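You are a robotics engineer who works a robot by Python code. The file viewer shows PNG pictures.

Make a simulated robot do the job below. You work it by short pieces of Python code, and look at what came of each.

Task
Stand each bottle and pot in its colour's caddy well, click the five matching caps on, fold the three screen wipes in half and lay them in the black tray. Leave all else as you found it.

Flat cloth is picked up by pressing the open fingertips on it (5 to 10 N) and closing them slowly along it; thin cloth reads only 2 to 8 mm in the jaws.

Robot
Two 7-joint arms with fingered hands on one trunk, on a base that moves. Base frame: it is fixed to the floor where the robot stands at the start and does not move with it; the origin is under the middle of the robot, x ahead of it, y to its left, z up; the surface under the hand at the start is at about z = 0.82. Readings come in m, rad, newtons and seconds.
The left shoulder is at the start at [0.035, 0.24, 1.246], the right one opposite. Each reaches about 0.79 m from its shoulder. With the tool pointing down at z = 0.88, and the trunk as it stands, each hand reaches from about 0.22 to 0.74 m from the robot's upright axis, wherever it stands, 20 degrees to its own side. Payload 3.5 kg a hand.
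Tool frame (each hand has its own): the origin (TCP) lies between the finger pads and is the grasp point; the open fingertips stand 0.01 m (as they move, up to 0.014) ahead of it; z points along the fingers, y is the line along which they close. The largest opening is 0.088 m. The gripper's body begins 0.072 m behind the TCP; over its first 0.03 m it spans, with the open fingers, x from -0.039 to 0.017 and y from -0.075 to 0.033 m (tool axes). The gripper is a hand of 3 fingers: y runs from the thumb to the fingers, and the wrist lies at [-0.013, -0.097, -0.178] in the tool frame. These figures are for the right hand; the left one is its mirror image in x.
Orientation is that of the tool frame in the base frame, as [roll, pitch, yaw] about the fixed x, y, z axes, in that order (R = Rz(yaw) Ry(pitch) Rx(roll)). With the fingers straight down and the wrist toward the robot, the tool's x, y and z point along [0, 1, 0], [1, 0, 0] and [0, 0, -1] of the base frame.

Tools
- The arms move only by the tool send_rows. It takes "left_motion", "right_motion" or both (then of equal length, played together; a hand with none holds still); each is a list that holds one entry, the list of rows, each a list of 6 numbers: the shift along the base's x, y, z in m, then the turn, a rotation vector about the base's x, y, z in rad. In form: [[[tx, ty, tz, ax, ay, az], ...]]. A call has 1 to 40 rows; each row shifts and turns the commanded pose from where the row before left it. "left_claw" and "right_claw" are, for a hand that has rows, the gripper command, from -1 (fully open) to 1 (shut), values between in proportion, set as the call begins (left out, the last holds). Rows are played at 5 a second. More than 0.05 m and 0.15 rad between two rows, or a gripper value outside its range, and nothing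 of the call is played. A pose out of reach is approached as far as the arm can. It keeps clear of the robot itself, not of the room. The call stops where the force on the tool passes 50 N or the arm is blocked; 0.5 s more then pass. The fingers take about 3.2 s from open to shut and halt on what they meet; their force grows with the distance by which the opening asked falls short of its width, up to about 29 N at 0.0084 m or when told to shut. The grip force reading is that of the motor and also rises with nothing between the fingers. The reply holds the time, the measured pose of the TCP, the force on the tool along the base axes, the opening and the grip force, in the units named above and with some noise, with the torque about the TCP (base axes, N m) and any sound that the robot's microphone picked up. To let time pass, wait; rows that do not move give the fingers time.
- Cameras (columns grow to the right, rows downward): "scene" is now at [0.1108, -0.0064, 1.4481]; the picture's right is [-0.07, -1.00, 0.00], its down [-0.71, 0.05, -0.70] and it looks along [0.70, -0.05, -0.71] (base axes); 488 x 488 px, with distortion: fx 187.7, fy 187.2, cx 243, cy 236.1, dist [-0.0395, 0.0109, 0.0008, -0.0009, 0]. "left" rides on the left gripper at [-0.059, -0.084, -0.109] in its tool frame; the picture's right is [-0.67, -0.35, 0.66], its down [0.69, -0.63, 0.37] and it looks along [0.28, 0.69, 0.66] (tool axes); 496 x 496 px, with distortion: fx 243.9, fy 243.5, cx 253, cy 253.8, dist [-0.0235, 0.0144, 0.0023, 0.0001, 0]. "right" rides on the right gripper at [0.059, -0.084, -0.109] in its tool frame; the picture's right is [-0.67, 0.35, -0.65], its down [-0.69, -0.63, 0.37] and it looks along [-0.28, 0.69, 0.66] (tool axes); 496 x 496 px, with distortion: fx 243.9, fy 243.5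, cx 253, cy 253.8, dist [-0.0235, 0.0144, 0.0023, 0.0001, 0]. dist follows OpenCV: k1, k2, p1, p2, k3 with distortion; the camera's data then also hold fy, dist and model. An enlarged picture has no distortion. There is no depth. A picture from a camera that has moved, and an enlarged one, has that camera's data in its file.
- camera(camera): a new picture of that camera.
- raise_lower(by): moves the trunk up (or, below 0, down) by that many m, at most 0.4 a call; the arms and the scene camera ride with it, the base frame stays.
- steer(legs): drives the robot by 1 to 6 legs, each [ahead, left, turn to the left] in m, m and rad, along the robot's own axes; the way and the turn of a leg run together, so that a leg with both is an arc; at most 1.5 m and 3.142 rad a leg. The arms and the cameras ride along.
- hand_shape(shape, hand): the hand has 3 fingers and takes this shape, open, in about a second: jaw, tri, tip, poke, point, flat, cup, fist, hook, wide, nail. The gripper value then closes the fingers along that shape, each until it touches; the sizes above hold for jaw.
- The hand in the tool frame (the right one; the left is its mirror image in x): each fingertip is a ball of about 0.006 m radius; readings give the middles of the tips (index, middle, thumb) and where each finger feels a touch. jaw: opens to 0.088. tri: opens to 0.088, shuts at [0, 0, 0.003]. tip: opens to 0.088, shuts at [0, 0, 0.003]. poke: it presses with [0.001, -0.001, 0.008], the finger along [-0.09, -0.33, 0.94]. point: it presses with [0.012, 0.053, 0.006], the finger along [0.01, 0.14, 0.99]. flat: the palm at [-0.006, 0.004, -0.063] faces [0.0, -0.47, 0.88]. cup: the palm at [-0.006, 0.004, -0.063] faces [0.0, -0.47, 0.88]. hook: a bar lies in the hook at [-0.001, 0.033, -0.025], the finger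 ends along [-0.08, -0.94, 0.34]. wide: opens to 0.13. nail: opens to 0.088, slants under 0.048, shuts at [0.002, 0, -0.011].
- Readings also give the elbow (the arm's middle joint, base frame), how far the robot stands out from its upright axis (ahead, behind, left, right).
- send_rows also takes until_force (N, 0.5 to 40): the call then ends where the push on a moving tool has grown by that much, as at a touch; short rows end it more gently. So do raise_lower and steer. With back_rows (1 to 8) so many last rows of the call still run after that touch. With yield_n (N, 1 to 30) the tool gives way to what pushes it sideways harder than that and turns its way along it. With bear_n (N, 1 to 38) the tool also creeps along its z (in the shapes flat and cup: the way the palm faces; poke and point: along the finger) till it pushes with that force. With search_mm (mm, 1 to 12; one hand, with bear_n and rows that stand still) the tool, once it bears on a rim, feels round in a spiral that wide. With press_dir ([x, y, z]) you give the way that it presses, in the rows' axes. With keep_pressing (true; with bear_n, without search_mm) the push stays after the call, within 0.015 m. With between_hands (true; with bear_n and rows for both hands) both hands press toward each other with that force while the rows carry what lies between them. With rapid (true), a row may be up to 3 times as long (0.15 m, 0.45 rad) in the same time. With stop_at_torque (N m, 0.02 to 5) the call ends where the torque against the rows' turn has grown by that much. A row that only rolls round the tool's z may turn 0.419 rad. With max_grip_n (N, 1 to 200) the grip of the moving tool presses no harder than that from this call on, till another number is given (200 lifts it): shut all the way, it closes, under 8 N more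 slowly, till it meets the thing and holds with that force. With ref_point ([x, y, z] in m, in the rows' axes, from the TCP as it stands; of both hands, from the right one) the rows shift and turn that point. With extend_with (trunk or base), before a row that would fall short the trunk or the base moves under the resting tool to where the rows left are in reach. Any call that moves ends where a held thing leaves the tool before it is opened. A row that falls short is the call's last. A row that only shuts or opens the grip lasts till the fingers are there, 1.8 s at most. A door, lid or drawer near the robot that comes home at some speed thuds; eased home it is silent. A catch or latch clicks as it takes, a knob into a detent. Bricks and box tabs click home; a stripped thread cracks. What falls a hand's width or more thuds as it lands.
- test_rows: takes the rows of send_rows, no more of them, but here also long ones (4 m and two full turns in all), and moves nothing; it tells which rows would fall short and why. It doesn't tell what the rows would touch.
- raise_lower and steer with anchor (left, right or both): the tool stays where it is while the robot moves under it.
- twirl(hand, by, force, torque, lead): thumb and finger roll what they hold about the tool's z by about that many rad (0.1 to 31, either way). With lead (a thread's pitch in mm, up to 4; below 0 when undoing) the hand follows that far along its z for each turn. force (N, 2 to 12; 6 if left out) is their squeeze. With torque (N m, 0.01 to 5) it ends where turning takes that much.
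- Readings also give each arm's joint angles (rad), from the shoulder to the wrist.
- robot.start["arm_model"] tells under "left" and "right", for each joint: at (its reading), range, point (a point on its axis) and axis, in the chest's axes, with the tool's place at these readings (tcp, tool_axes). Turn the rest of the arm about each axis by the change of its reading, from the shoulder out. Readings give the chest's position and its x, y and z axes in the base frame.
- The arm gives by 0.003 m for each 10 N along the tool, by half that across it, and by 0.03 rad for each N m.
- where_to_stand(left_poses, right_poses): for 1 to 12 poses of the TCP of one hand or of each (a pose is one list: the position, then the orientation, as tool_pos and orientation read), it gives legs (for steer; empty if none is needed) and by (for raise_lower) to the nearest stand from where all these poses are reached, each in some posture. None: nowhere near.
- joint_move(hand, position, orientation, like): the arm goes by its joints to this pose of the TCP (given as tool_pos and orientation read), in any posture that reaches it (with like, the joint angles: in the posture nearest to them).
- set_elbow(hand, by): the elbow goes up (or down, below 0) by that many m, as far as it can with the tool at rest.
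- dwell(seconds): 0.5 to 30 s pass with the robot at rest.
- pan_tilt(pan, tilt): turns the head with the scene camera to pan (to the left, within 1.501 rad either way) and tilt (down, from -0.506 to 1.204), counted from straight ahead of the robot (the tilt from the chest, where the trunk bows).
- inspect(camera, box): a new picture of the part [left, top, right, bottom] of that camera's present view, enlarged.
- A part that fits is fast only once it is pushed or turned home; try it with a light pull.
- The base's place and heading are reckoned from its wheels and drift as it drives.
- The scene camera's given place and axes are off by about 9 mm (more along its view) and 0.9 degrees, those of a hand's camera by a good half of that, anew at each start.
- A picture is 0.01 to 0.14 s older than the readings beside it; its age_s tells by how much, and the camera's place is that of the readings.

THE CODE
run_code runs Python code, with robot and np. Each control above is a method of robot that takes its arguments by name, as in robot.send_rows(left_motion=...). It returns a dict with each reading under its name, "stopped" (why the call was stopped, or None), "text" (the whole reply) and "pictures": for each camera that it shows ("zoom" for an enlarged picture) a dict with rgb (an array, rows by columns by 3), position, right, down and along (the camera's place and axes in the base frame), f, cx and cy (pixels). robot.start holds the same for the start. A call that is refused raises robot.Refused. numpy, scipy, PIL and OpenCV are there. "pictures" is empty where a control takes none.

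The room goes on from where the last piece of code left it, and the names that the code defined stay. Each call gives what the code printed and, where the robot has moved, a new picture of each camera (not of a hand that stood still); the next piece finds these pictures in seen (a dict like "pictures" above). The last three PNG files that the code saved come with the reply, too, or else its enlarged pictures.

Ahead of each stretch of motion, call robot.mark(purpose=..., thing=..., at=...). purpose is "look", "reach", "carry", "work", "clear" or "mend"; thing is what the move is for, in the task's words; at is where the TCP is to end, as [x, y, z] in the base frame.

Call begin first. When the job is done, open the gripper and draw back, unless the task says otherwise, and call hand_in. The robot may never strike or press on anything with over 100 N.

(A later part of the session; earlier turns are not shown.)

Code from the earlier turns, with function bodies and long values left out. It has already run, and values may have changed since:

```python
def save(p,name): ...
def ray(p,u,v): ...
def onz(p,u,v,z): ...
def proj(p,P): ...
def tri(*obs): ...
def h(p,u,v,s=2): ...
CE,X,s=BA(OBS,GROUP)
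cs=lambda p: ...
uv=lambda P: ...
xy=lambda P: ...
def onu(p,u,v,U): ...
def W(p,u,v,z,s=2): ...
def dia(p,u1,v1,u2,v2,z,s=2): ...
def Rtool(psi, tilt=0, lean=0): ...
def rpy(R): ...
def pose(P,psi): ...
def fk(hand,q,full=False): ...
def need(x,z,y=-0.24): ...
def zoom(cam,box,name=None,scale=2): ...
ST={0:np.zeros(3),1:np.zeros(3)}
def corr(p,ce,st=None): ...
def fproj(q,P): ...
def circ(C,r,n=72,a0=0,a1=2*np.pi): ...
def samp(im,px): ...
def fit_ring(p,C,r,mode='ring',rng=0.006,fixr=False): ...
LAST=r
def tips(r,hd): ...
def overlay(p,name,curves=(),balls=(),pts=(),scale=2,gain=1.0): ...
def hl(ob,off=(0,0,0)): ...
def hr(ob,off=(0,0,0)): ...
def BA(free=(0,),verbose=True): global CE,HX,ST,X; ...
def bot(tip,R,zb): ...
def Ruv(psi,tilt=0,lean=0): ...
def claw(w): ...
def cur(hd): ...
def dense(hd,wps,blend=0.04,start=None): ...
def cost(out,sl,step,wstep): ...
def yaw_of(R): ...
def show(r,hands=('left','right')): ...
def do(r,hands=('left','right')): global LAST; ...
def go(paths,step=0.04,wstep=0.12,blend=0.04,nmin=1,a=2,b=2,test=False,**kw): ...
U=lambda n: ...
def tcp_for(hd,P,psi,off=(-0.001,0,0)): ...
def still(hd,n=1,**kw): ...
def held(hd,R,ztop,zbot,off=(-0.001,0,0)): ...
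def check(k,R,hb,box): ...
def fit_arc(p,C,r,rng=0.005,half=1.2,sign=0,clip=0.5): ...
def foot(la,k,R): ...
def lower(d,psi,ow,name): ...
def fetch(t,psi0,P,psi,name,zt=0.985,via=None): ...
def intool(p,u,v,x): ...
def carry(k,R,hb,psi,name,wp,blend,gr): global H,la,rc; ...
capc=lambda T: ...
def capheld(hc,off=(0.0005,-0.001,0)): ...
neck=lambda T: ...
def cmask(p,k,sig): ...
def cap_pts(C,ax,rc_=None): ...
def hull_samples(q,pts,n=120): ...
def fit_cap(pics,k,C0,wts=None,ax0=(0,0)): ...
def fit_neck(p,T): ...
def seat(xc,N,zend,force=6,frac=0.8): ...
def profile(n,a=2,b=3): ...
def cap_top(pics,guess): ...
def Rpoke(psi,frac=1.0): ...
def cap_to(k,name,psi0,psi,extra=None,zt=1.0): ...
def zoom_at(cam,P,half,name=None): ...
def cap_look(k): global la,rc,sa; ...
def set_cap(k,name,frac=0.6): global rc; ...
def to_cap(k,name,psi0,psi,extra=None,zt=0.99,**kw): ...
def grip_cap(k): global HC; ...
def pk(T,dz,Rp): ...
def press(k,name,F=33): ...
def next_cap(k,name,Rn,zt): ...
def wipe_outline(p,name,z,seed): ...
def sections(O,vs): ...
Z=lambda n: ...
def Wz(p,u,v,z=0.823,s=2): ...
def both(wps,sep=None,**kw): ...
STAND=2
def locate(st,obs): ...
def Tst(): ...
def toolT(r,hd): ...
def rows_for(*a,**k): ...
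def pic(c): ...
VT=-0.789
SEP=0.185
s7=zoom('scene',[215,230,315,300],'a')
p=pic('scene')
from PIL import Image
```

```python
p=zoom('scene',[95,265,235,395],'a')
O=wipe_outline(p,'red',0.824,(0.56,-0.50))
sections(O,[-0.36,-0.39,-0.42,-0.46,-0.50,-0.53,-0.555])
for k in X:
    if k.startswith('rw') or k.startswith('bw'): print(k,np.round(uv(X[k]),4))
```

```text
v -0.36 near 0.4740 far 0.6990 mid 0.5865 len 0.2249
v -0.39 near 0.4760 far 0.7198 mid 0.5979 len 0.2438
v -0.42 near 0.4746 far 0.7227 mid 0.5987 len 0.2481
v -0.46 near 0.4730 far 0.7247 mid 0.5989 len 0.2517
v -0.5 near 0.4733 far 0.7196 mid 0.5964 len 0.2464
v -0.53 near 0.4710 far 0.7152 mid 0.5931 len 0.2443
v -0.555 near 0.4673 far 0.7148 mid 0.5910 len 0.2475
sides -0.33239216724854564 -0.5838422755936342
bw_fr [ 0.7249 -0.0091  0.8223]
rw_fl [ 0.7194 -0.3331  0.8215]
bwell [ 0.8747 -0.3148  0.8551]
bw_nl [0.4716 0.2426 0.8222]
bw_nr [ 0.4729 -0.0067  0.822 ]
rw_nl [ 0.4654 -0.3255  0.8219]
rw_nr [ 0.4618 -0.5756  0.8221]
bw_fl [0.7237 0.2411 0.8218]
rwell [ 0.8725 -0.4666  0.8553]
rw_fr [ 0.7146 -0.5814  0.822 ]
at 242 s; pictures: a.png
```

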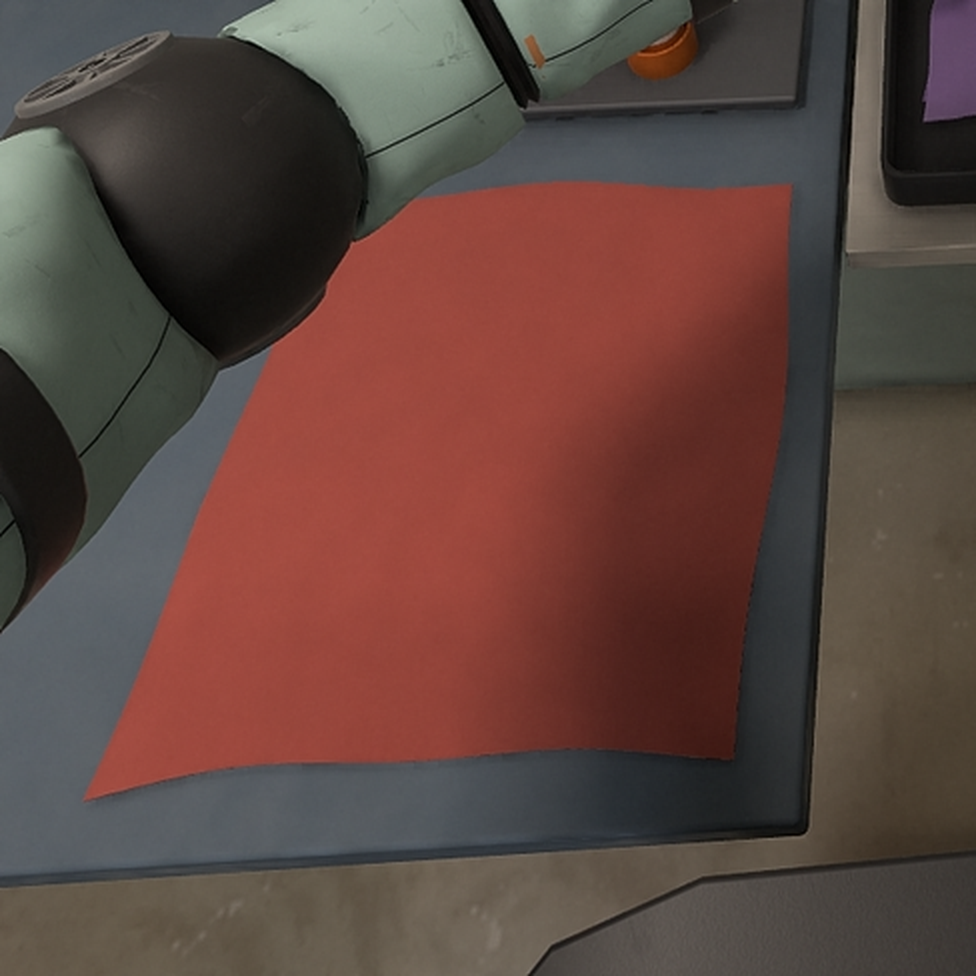

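```python
PL=np.array([0.5935,-0.362]); PR=np.array([0.5895,-0.551]); psi=-0.02
RL=Ruv(psi,tilt=0.015); RR=Ruv(psi,tilt=0.0)
paths={'left':[((0.66,-0.66,0.93),RL),((0.60,-0.47,0.915),RL),((*PL,0.885),RL),((*PL,0.842),RL)],
       'right':[((0.66,-0.848,0.93),RR),((0.597,-0.66,0.915),RR),((*PR,0.885),RR),((*PR,0.842),RR)]}
robot.mark(purpose='reach',thing='red wipe',at=list(xy((*PL,0.831))))
r=go(paths,step=0.04,blend=0.04,a=2,b=3,left_claw=claw(0.046),right_claw=claw(0.046))
print(tips(LAST,'left'),tips(LAST,'right'))
zoom('scene',[95,265,235,395],'a')
```

```text
t 246.2 stopped None
left uv [ 0.5944 -0.3621  0.8422] yaw -0.011 zax [ 0.016 -0.003 -1.   ] F [-1.6 -0.9 -0.3] open 0.0445 grip 0.1 elbow [ 0.32  -0.149  1.141] q [0.215, 1.297, -0.862, 2.178, 0.497, -1.031, 1.559]
right uv [ 0.5884 -0.551   0.8415] yaw -0.016 zax [-0.002 -0.002 -1.   ] F [1.  0.7 0.8] open 0.0452 grip 0.0 elbow [ 0.479 -0.844  1.02 ] q [0.812, -0.024, -1.314, 1.532, 0.747, -2.044, 2.243]
  > left joints allow a turn about the tool's z of: [0.698, -1.571]
  > right joints allow a turn about the tool's z of: [0.349, -1.571]
[[ 0.6742 -0.2619  0.8394]
 [ 0.6731 -0.2487  0.8404]
 [ 0.6151 -0.2659  0.8385]] [[ 0.6975 -0.4402  0.8372]
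 [ 0.6999 -0.4528  0.838 ]
 [ 0.6421 -0.4523  0.8384]]
at 246 s; pictures: scene, right, left, a.png
```

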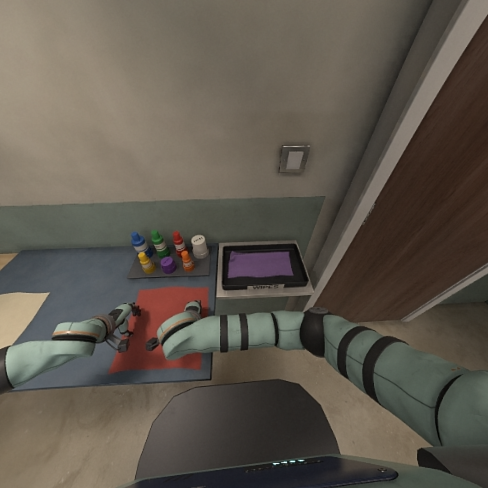

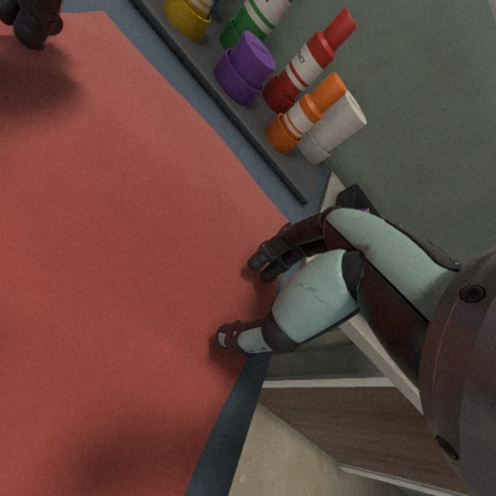

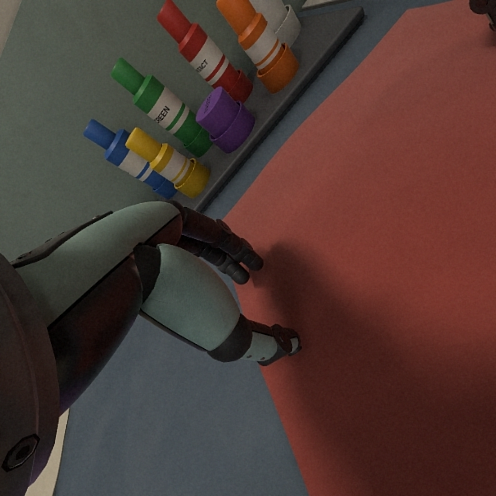

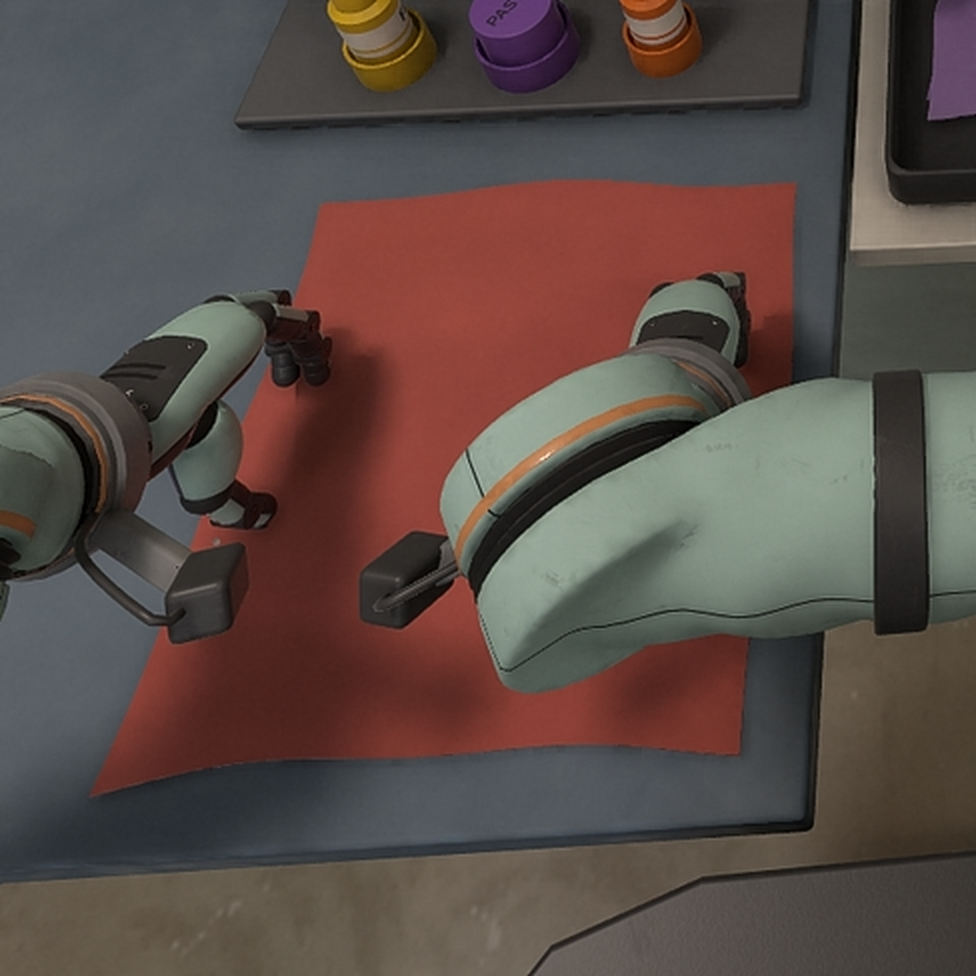

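```python
robot.mark(purpose='reach',thing='red wipe',at=list(xy((*PL,0.830))))
rows=[[[0,0,-0.005,0,0,0],[0,0,-0.004,0,0,0]]]
r=do(robot.send_rows(left_motion=rows,right_motion=rows))
r=do(robot.send_rows(left_motion=Z(6),right_motion=Z(6),bear_n=8,max_grip_n=200))
print(r['text'])
```

```text
t 246.9 stopped None
left uv [ 0.5941 -0.3624  0.8332] yaw -0.011 zax [ 0.018 -0.005 -1.   ] F [-1.1 -0.5  0.4] open 0.0445 grip 0.1 elbow [ 0.319 -0.15   1.134] q [0.206, 1.276, -0.869, 2.154, 0.473, -1.018, 1.553]
right uv [ 0.589  -0.5509  0.8323] yaw -0.016 zax [-0.002 -0.002 -1.   ] F [-0.2  0.7 -0.6] open 0.0452 grip 0.2 elbow [ 0.479 -0.844  1.019] q [0.812, -0.026, -1.332, 1.506, 0.726, -2.004, 2.238]
  > left joints allow a turn about the tool's z of: [0.698, -1.571]
  > right joints allow a turn about the tool's z of: [0.349, -1.571]
t 248.6 stopped None
left uv [ 0.5947 -0.3625  0.8311] yaw -0.013 zax [ 0.013 -0.004 -1.   ] F [ 0.3 -0.7  9.2] open 0.0462 grip 0.0 elbow [ 0.321 -0.152  1.132] q [0.211, 1.269, -0.873, 2.14, 0.48, -1.014, 1.543]
right uv [ 0.5884 -0.5512  0.8299] yaw -0.016 zax [ 0.006 -0.    -1.   ] F [1.9 1.6 7.3] open 0.0464 grip 0.2 elbow [ 0.478 -0.844  1.019] q [0.812, -0.028, -1.339, 1.496, 0.714, -1.991, 2.236]
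  > left_mean force: [0.15, -0.83, 6.67]
  > right_mean force: [1.55, 1.73, 6.72]
  > left joints allow a turn about the tool's z of: [0.698, -1.745]
  > right joints allow a turn about the tool's z of: [0.349, -1.571]
t: 248.6
left_tool_pos: [0.6447, -0.2559, 0.8311]
left_orientation: [3.129, 0.004, 1.719]
left_wrist_force: [0.4, -0.6, 9.2]
left_mean force: [0.15, -0.83, 6.67]
left_ft_torque: [-0.06, 0.29, -0.07]
left_opening: 0.0462
left_gripper_force: 0.0
left_shape: jaw
left_fingertips: [[-0.0049, 0.0287, 0.0033], [0.0083, 0.0296, 0.0022], [0.0001, -0.0303, 0.0032]]
left_joint angles: [0.211, 1.269, -0.873, 2.14, 0.48, -1.014, 1.543]
left_elbow: [0.341, -0.098, 1.132]
right_tool_pos: [0.6688, -0.4432, 0.8299]
right_orientation: [3.136, 0.0, 1.716]
right_wrist_force: [1.6, 1.9, 7.3]
right_mean force: [1.55, 1.73, 6.72]
right_ft_torque: [0.02, 0.02, 0.23]
right_opening: 0.0464
right_gripper_force: 0.2
right_shape: jaw
right_fingertips: [[0.0051, 0.0288, 0.0034], [-0.0092, 0.0293, 0.0027], [-0.0005, -0.0301, 0.0023]]
right_joint angles: [0.812, -0.028, -1.339, 1.496, 0.714, -1.991, 2.236]
right_elbow: [0.608, -0.756, 1.019]
left joints allow a turn about the tool's z of: [0.698, -1.745]
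right joints allow a turn about the tool's z of: [0.349, -1.571]
trunk travel left (down, up): [-0.314, 0.14]
robot x, y, heading: [0.3482, -0.6228, 0.171]
stands out: [0.41, 0.26, 0.59, 0.31]
chest position: [0.3345, -0.6238, 1.2392]
chest axes: [[0.984, 0.1697, -0.0541], [-0.17, 0.9854, -0.0009], [0.0532, 0.0101, 0.9985]]
head pan, tilt: [-0.072, 0.74]
at 249 s; pictures: scene, right, left
```

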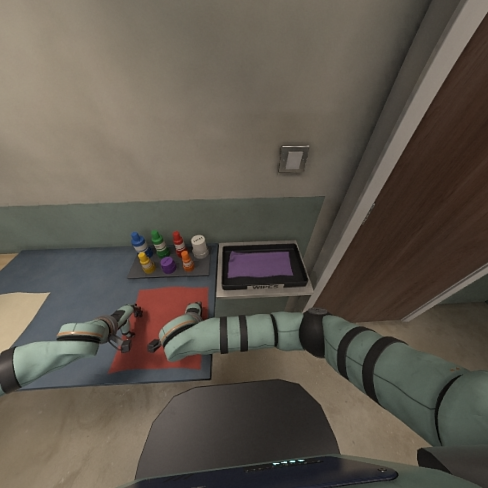

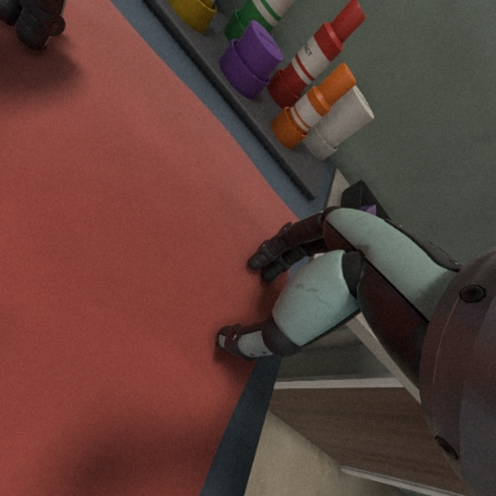

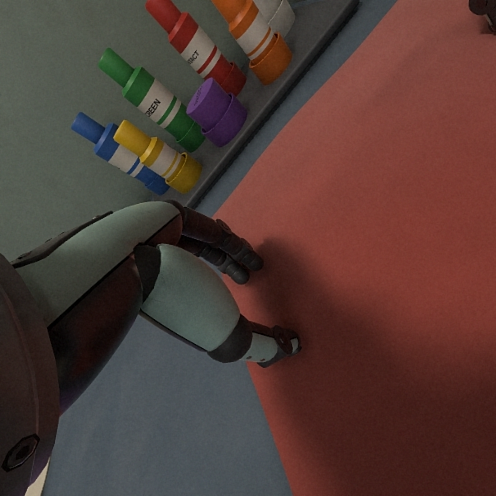

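```python
robot.mark(purpose='work',thing='red wipe',at=list(xy((*PL,0.830))))
r=do(robot.send_rows(left_motion=Z(10),right_motion=Z(10),bear_n=8,left_claw=1,right_claw=1,max_grip_n=200))
print(r['left_fingertips'],r['right_fingertips'])
p=zoom('scene',[95,265,235,395],'a')
```

```text
t 253.7 stopped None
left uv [ 0.5941 -0.3628  0.8319] yaw -0.013 zax [ 0.018 -0.005 -1.   ] F [-1.3 -1.2  6.6] open 0.0 grip 28.8 elbow [ 0.319 -0.151  1.133] q [0.204, 1.269, -0.867, 2.145, 0.471, -1.011, 1.546]
right uv [ 0.5888 -0.5512  0.8277] yaw -0.016 zax [ 0.004 -0.002 -1.   ] F [1.8 2.  7.8] open 0.0046 grip 28.9 elbow [ 0.477 -0.844  1.019] q [0.81, -0.03, -1.34, 1.487, 0.709, -1.983, 2.231]
  > left_mean force: [-1.56, -1.54, 8.86]
  > right_mean force: [1.54, 1.51, 8.09]
  > left joints allow a turn about the tool's z of: [0.698, -1.745]
  > right joints allow a turn about the tool's z of: [0.349, -1.571]
[[-0.0055, -0.0018, 0.0018], [0.0084, -0.0048, 0.0022], [-0.002, -0.0132, 0.0013]] [[0.0033, -0.0114, -0.0019], [-0.0094, 0.0131, 0.0007], [-0.0029, 0.0036, -0.0039]]
at 254 s; pictures: scene, right, left, a.png
```

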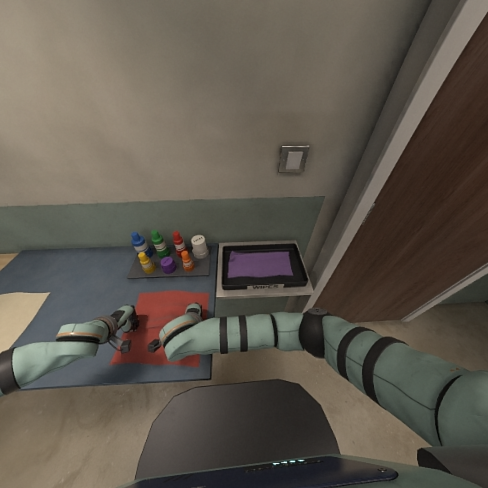

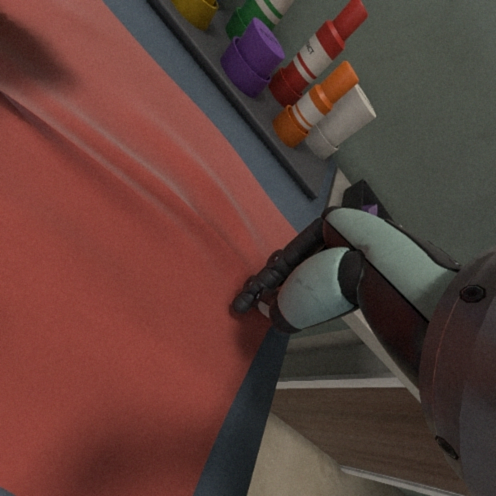

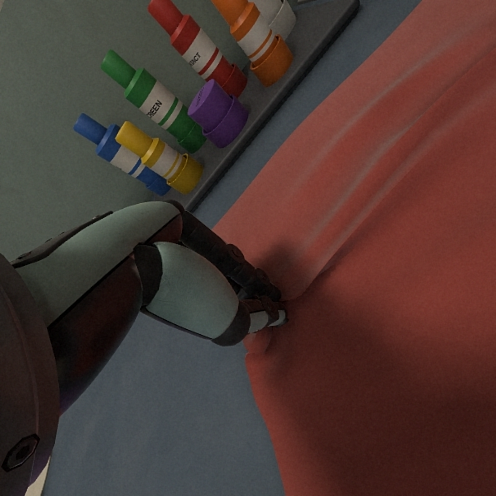

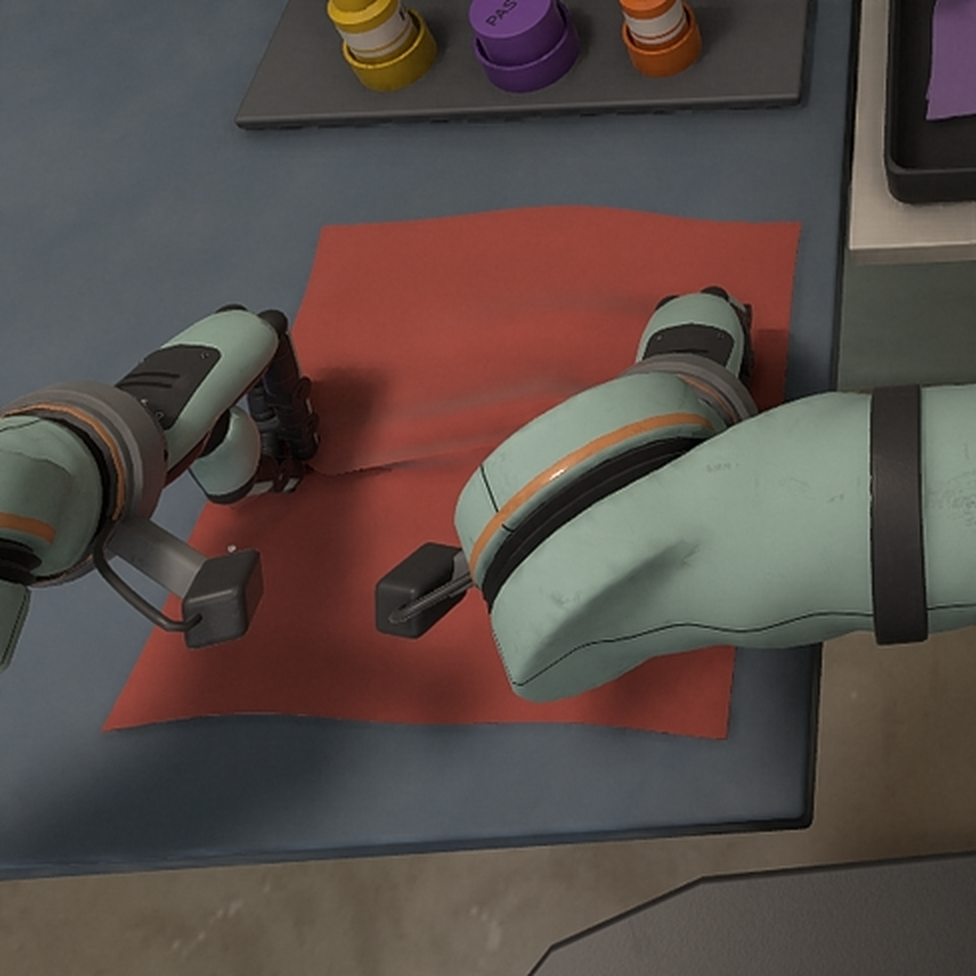

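```python
zoom('right',[190,220,330,360],'b'); zoom('left',[200,240,340,380],'c')
O=wipe_outline(p,'red',0.824,(0.53,-0.42))
for nm,(a,b) in dict(fl=(323,226),fr=(801,223),nl=(103,731),nr=(727,739)).items(): print(nm,Wz(p,a,b,0.823))
print(r['text'])
```

```text
fl [ 0.7064 -0.3373  0.823 ]
fr [ 0.6916 -0.5854  0.823 ]
nl [ 0.4887 -0.3217  0.823 ]
nr [ 0.4692 -0.5696  0.823 ]
t: 253.7
left_tool_pos: [0.6441, -0.2563, 0.8319]
left_orientation: [3.124, 0.005, 1.719]
left_wrist_force: [-1.1, -1.4, 6.6]
left_mean force: [-1.56, -1.54, 8.86]
left_ft_torque: [0.08, 0.04, -0.06]
left_opening: 0.0
left_gripper_force: 28.8
left_shape: jaw
left_fingertips: [[-0.0055, -0.0018, 0.0018], [0.0084, -0.0048, 0.0022], [-0.002, -0.0132, 0.0013]]
left_joint angles: [0.204, 1.269, -0.867, 2.145, 0.471, -1.011, 1.546]
left_elbow: [0.339, -0.098, 1.133]
right_tool_pos: [0.6691, -0.4431, 0.8277]
right_orientation: [3.138, 0.002, 1.716]
right_wrist_force: [1.4, 2.3, 7.8]
right_mean force: [1.54, 1.51, 8.09]
right_ft_torque: [-0.02, -0.12, 0.03]
right_opening: 0.0046
right_gripper_force: 28.9
right_shape: jaw
right_fingertips: [[0.0033, -0.0114, -0.0019], [-0.0094, 0.0131, 0.0007], [-0.0029, 0.0036, -0.0039]]
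right_joint angles: [0.81, -0.03, -1.34, 1.487, 0.709, -1.983, 2.231]
right_elbow: [0.607, -0.756, 1.019]
left joints allow a turn about the tool's z of: [0.698, -1.745]
right joints allow a turn about the tool's z of: [0.349, -1.571]
trunk travel left (down, up): [-0.314, 0.14]
robot x, y, heading: [0.3482, -0.6228, 0.171]
stands out: [0.4, 0.26, 0.59, 0.31]
chest position: [0.3342, -0.6238, 1.2392]
chest axes: [[0.984, 0.1697, -0.0539], [-0.17, 0.9854, -0.001], [0.0529, 0.0102, 0.9985]]
head pan, tilt: [-0.072, 0.74]
at 254 s; pictures: b.png, c.png
```

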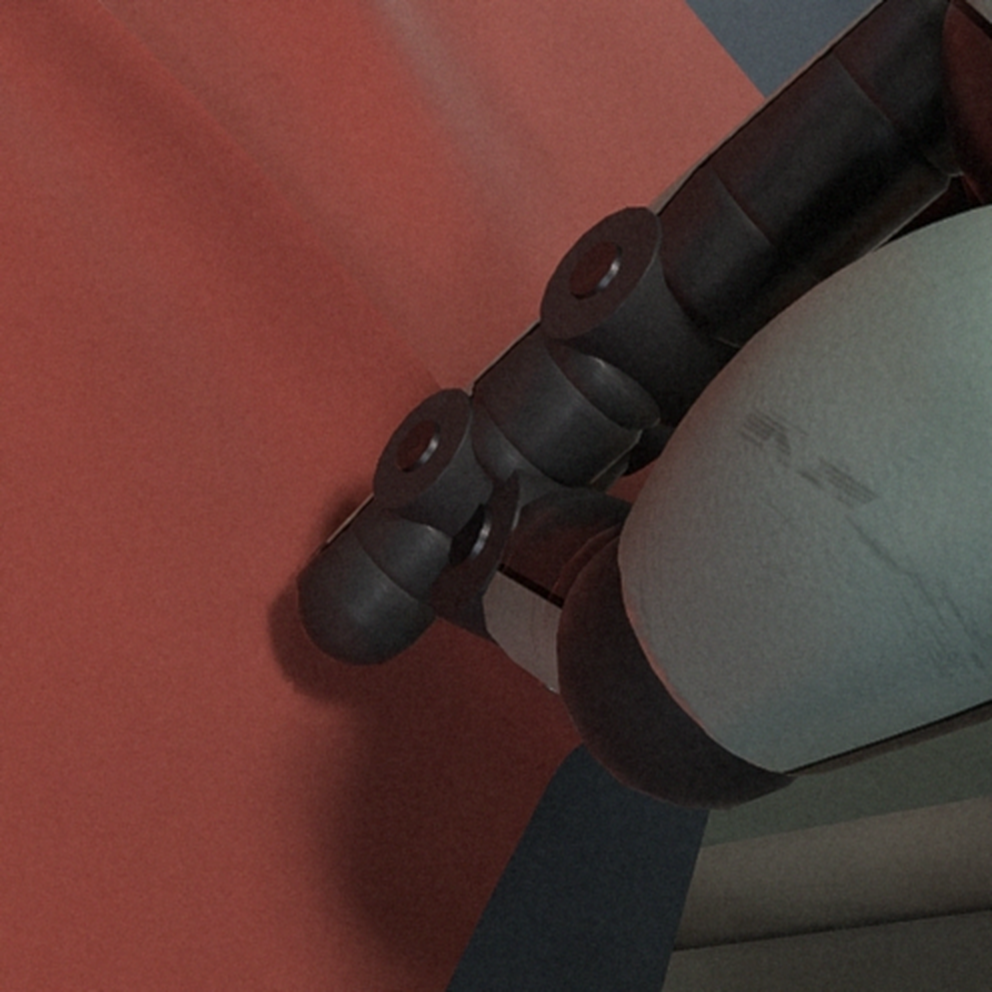

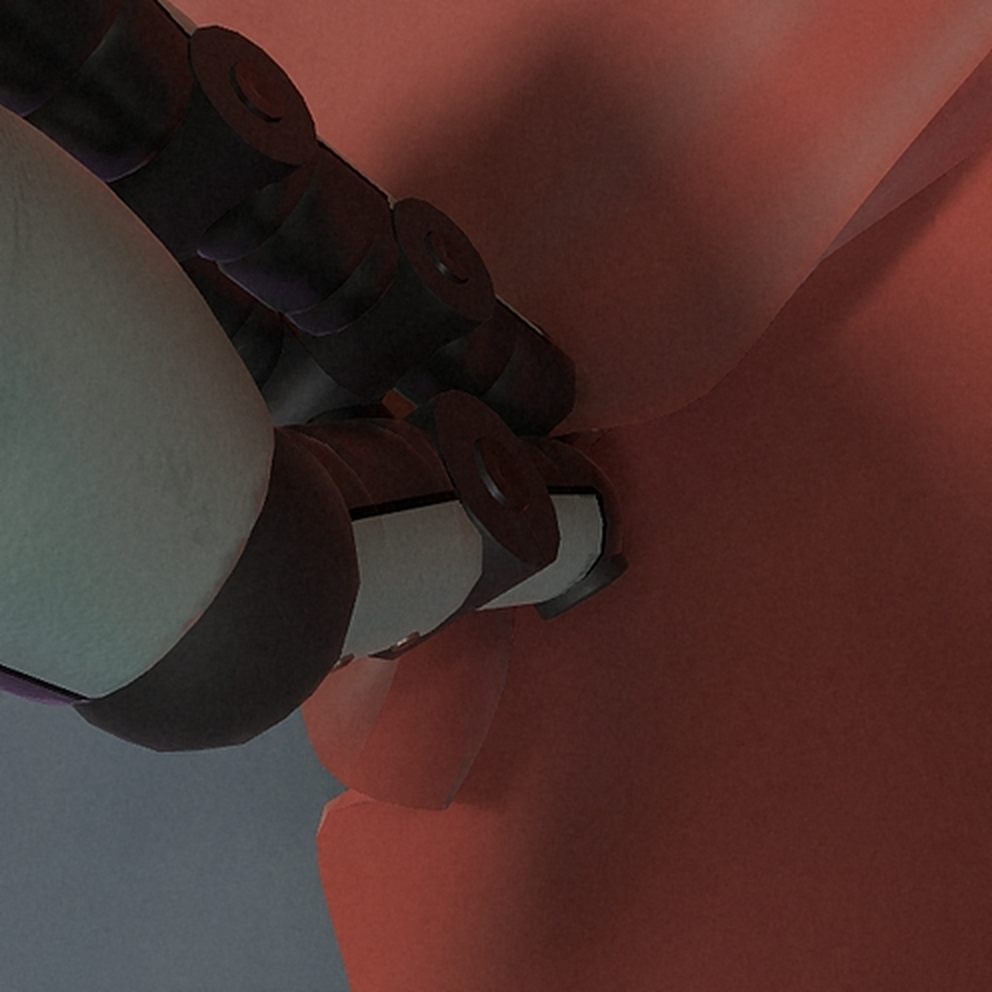

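```python
robot.mark(purpose='work',thing='red wipe',at=list(xy((*PL,0.862))))
rows=[[[0,0,0.006,0,0,0],[0,0,0.009,0,0,0],[0,0,0.009,0,0,0],[0,0,0.008,0,0,0]]]
r=do(robot.send_rows(left_motion=rows,right_motion=rows))
print(r['left_fingertips'],r['right_fingertips'])
p=zoom('scene',[95,265,235,395],'a')
```

```text
t 254.9 stopped None
left uv [ 0.5943 -0.3624  0.8605] yaw -0.013 zax [ 0.018 -0.005 -1.   ] F [-0.5  0.2 -0.7] open 0.0 grip 29.5 elbow [ 0.32  -0.145  1.153] q [0.22, 1.337, -0.836, 2.227, 0.552, -1.058, 1.562]
right uv [ 0.5893 -0.551   0.8566] yaw -0.016 zax [-0.002 -0.002 -1.   ] F [0.9 0.6 0.2] open 0.0036 grip 29.0 elbow [ 0.483 -0.845  1.024] q [0.827, -0.021, -1.293, 1.569, 0.792, -2.101, 2.262]
  > left joints allow a turn about the tool's z of: [0.698, -1.571]
  > right joints allow a turn about the tool's z of: [0.349, -1.571]
[[-0.0055, -0.0018, 0.0018], [0.0084, -0.0048, 0.0022], [-0.002, -0.0132, 0.0013]] [[0.0035, -0.0104, -0.002], [-0.0101, 0.0124, 0.0019], [-0.0032, 0.0032, -0.0033]]
at 255 s; pictures: scene, right, left, a.png
```

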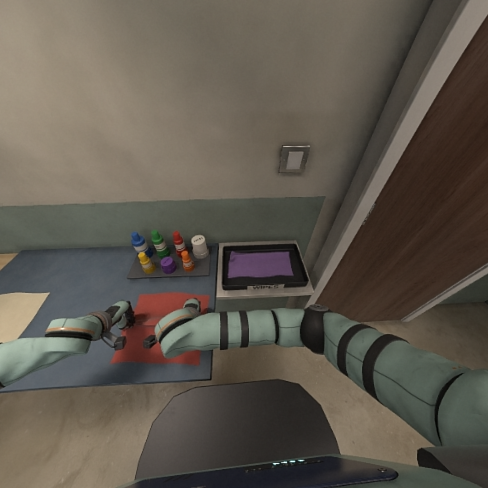

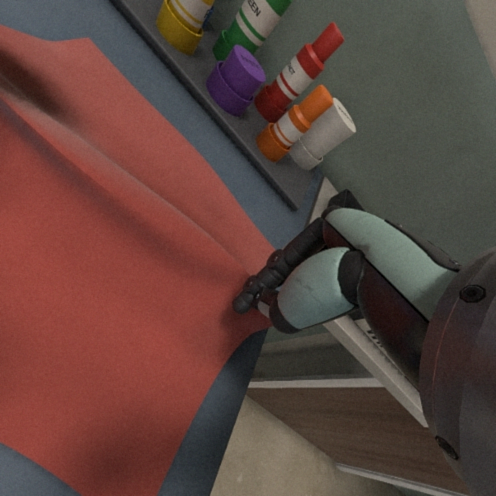

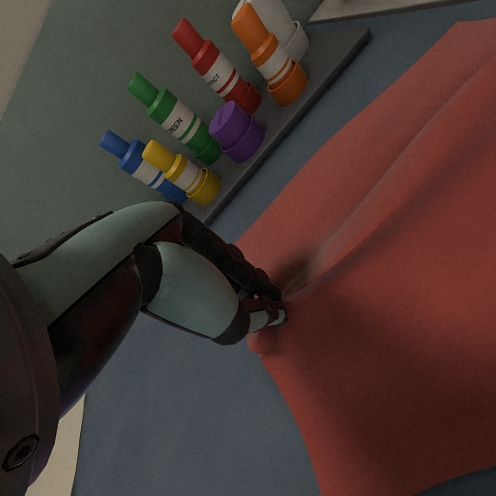

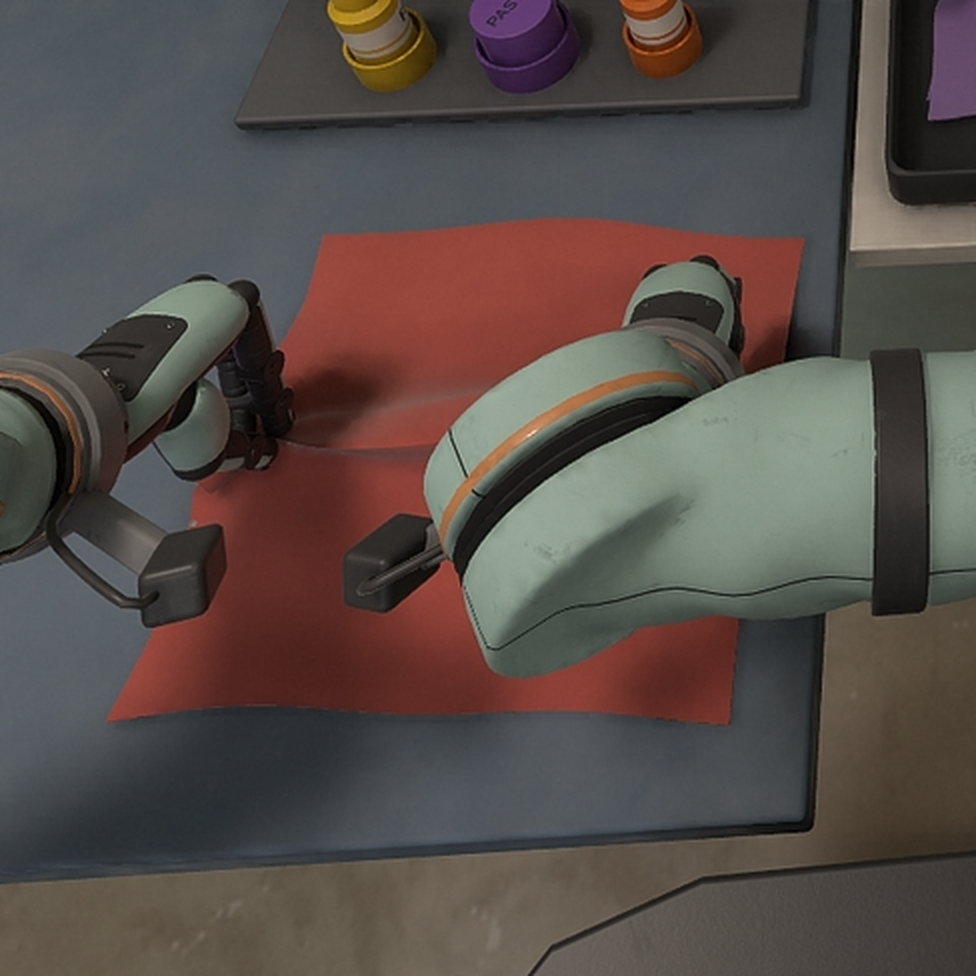

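```python
for nm,(a,b) in dict(fl=(323,236),fr=(804,239),nl=(108,722),nr=(731,724)).items(): print(nm,Wz(p,a,b,0.823))
pl=zoom('left',[200,230,380,410],'b'); pr=zoom('right',[170,210,350,390],'c')
```

```text
fl [ 0.7012 -0.339   0.823 ]
fr [ 0.6832 -0.587   0.823 ]
nl [ 0.4925 -0.3221  0.823 ]
nr [ 0.4751 -0.5701  0.823 ]
at 255 s; pictures: b.png, c.png
```

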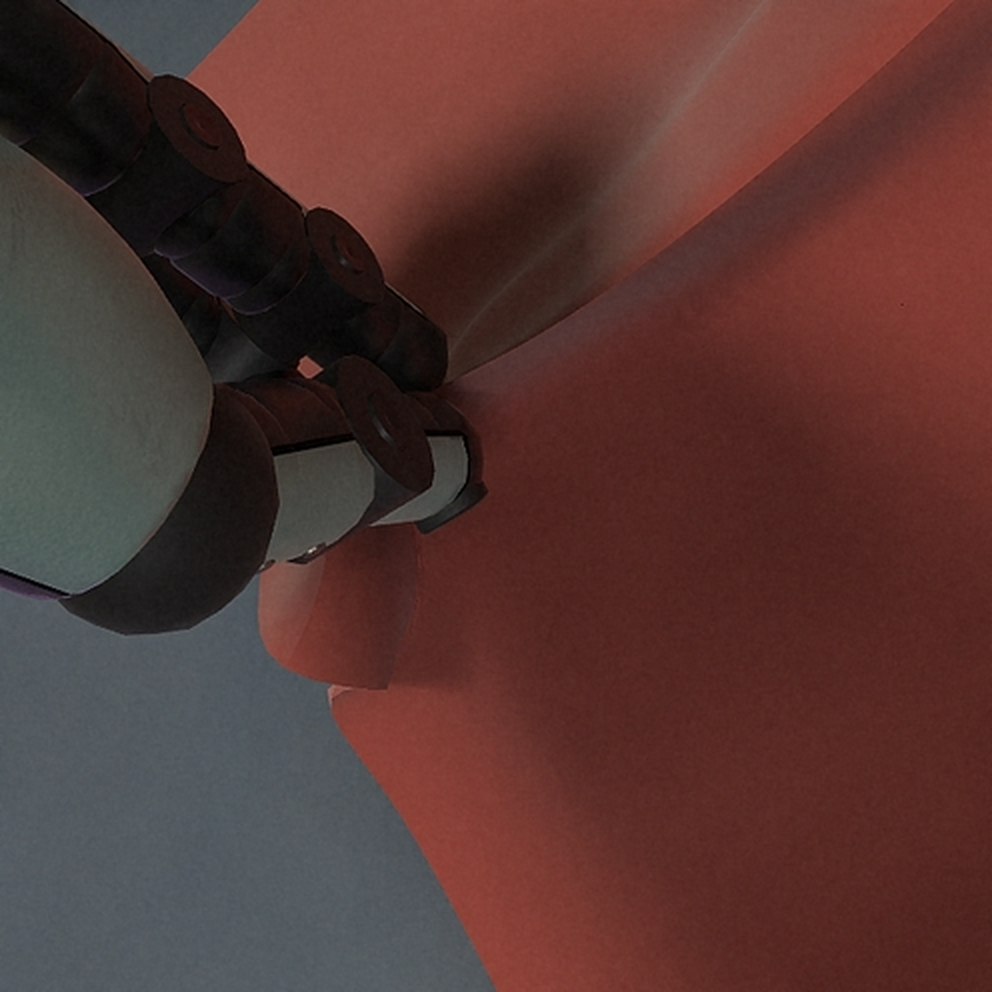

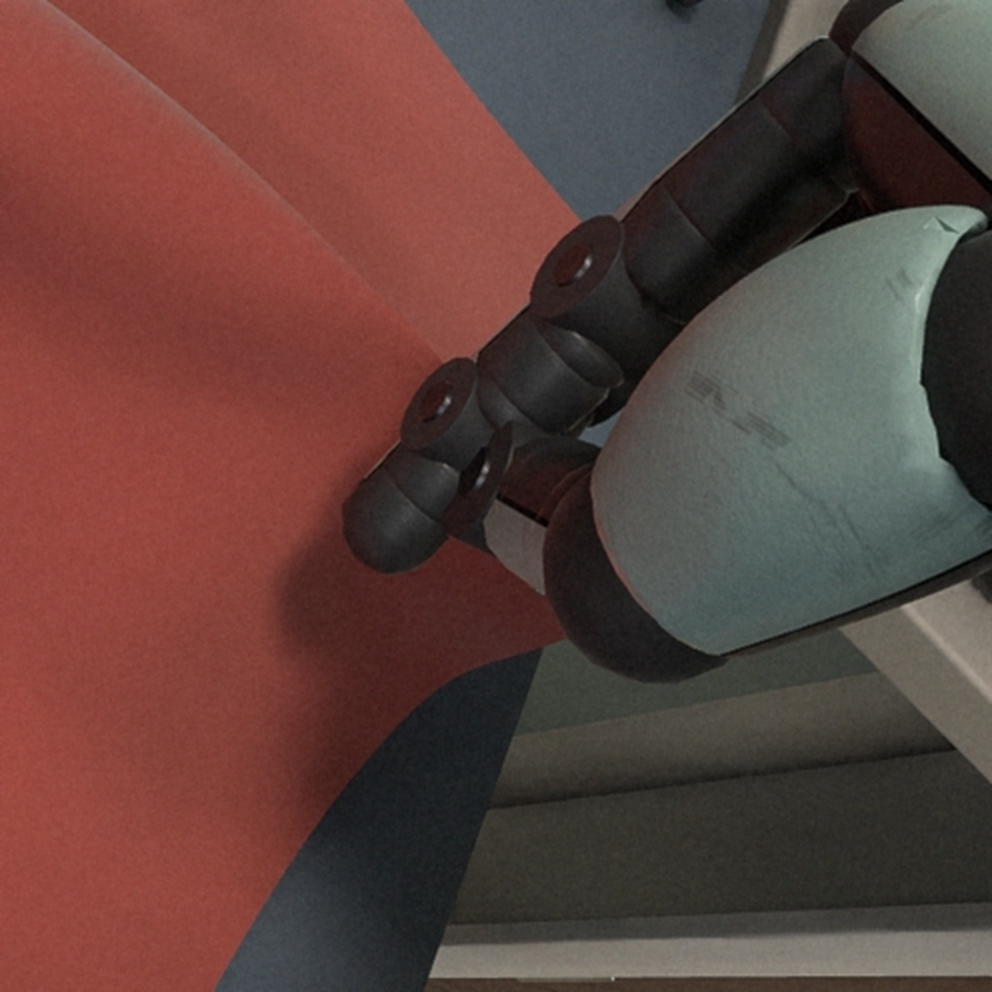

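```python
robot.mark(purpose='mend',thing='red wipe',at=list(xy((0.583,-0.549,0.852))))
r=go({'right':[((0.587,-0.550,0.853),Ruv(-0.04,tilt=0.018))]},nmin=7,right_claw=claw(0.046))
print(r['right_fingertips'])
p=zoom('scene',[95,265,235,395],'a'); pr=zoom('right',[100,180,380,460],'c')
```

```text
t 256.8 stopped None
right uv [ 0.5865 -0.5508  0.8527] yaw -0.039 zax [ 0.013 -0.006 -1.   ] F [1.1 0.1 0.9] open 0.0452 grip 0.0 elbow [ 0.489 -0.842  1.03 ] q [0.866, -0.023, -1.344, 1.557, 0.827, -2.117, 2.346]
  > right joints allow a turn about the tool's z of: [0.349, -1.571]
[[0.0052, 0.0289, 0.0022], [-0.0085, 0.0292, 0.0027], [-0.0005, -0.0298, 0.0017]]
at 257 s; pictures: scene, right, a.png, c.png
```

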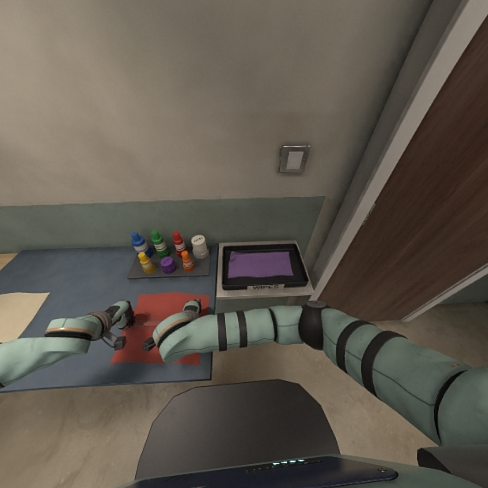

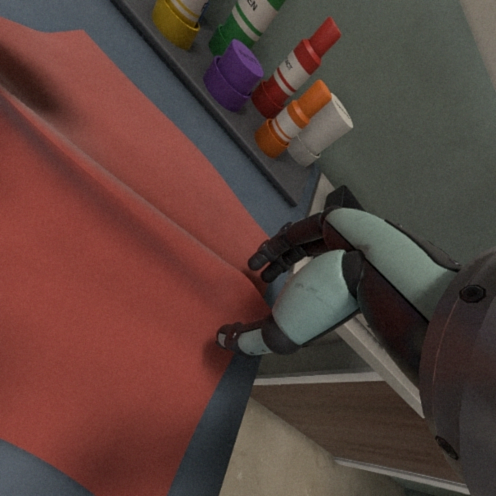

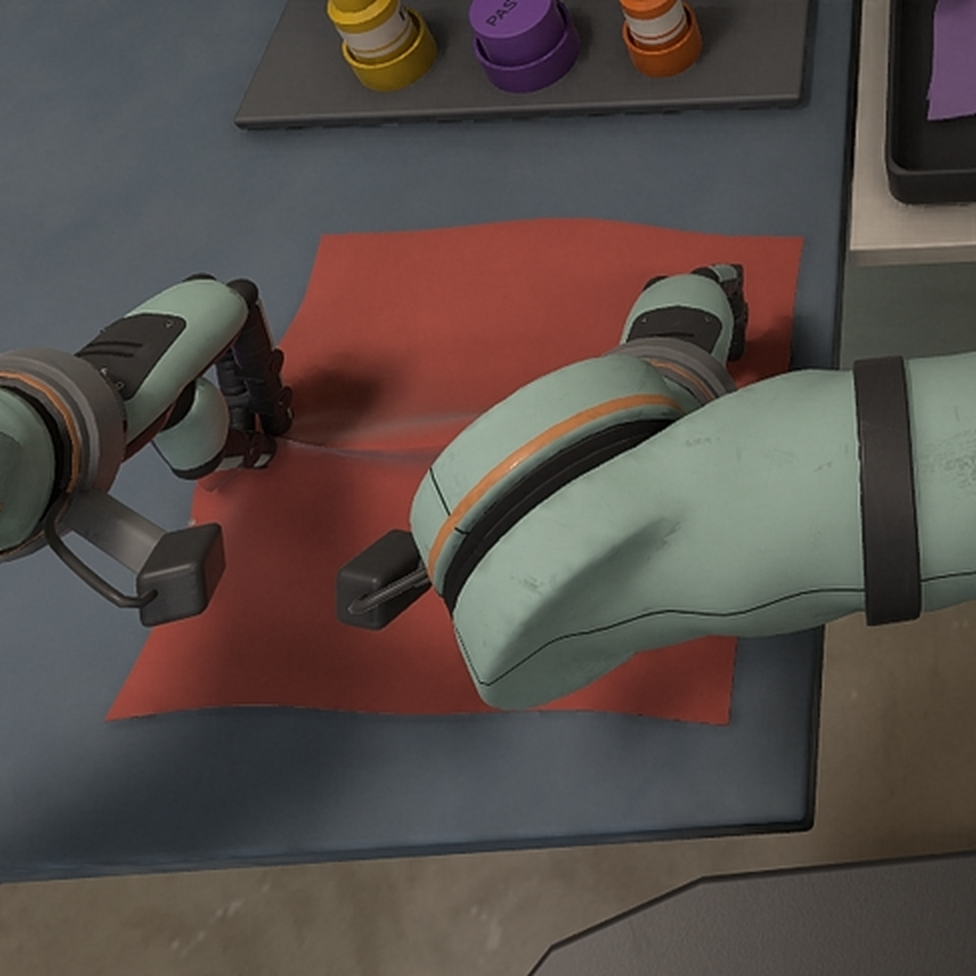

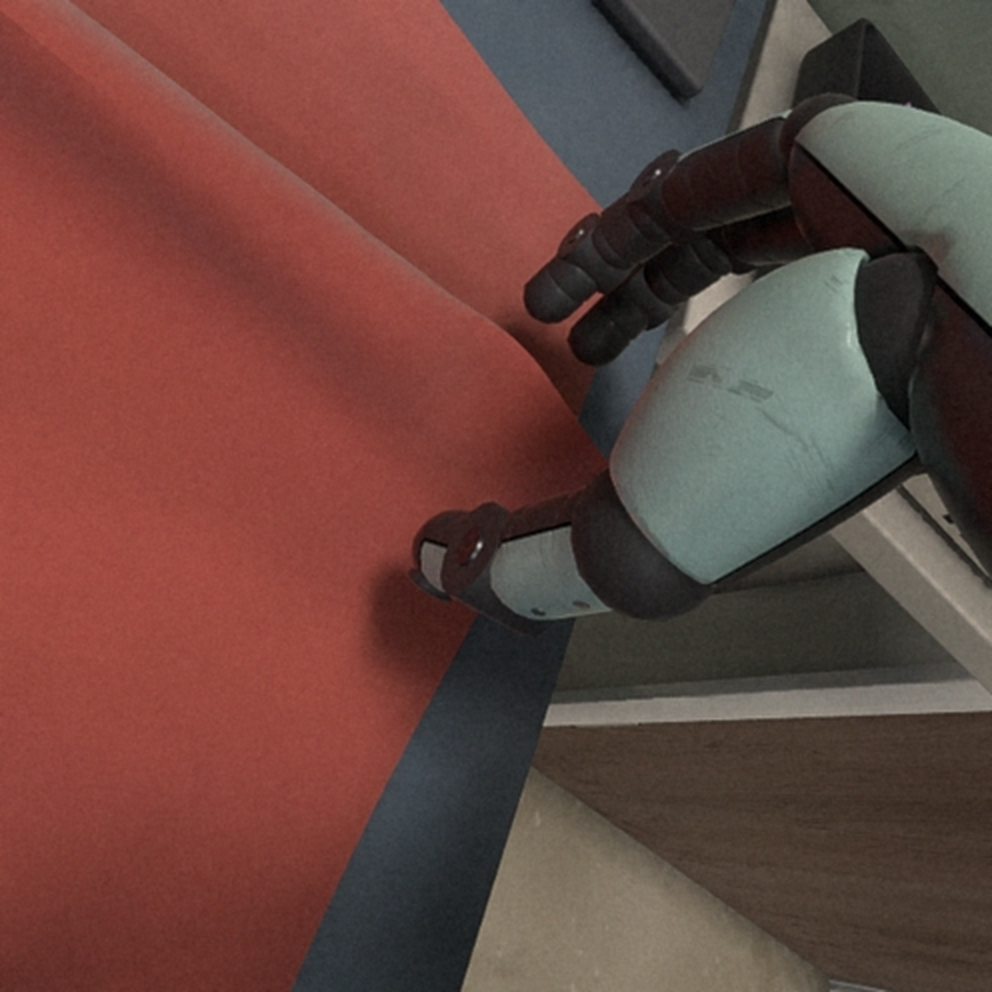

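```python
for (a,b) in [(100,35),(250,150),(400,255),(500,328),(550,385),(600,455)]:
    print((a,b),[np.round(Wz(pr,a,b,z)[:2],3).tolist() for z in (0.835,0.842,0.85,0.857)])
print('side edge near',[np.round(Wz(pr,a,b,0.8235)[:2],3).tolist() for a,b in [(295,990),(380,800),(440,680),(470,622)]])
print('side edge far',[np.round(Wz(pr,a,b,0.8235)[:2],3).tolist() for a,b in [(582,412),(598,365),(610,340)]])
print('far edge',[np.round(Wz(pr,a,b,0.8235)[:2],3).tolist() for a,b in [(440,0),(520,110),(600,205)]])
print('thumb shadow',Wz(pr,400,620,0.8235))
print('scene sheen',[[np.round(Wz(p,a,b,z)[:2],3).tolist() for z in (0.835,0.845,0.855)] for a,b in [(380,432),(460,420),(400,458)]])
zoom('right',[200,230,320,350],'c');
```

```text
(100, 35) [[0.601, -0.453], [0.596, -0.454], [0.589, -0.456], [0.584, -0.458]]
(250, 150) [[0.604, -0.484], [0.598, -0.484], [0.592, -0.484], [0.586, -0.484]]
(400, 255) [[0.609, -0.519], [0.603, -0.517], [0.597, -0.515], [0.591, -0.513]]
(500, 328) [[0.613, -0.547], [0.607, -0.544], [0.6, -0.54], [0.594, -0.536]]
(550, 385) [[0.61, -0.564], [0.604, -0.56], [0.597, -0.555], [0.591, -0.551]]
(600, 455) [[0.605, -0.583], [0.599, -0.578], [0.592, -0.572], [0.587, -0.567]]
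side edge near [[0.501, -0.569], [0.527, -0.57], [0.549, -0.573], [0.561, -0.574]]
side edge far [[0.621, -0.583], [0.636, -0.583], [0.646, -0.584]]
far edge [[0.698, -0.493], [0.689, -0.529], [0.685, -0.565]]
thumb shadow [ 0.5534 -0.5597  0.8235]
scene sheen [[[0.595, -0.403], [0.591, -0.407], [0.587, -0.412]], [[0.598, -0.438], [0.594, -0.442], [0.589, -0.446]], [[0.583, -0.415], [0.579, -0.419], [0.575, -0.424]]]
at 257 s; pictures: c.png
```

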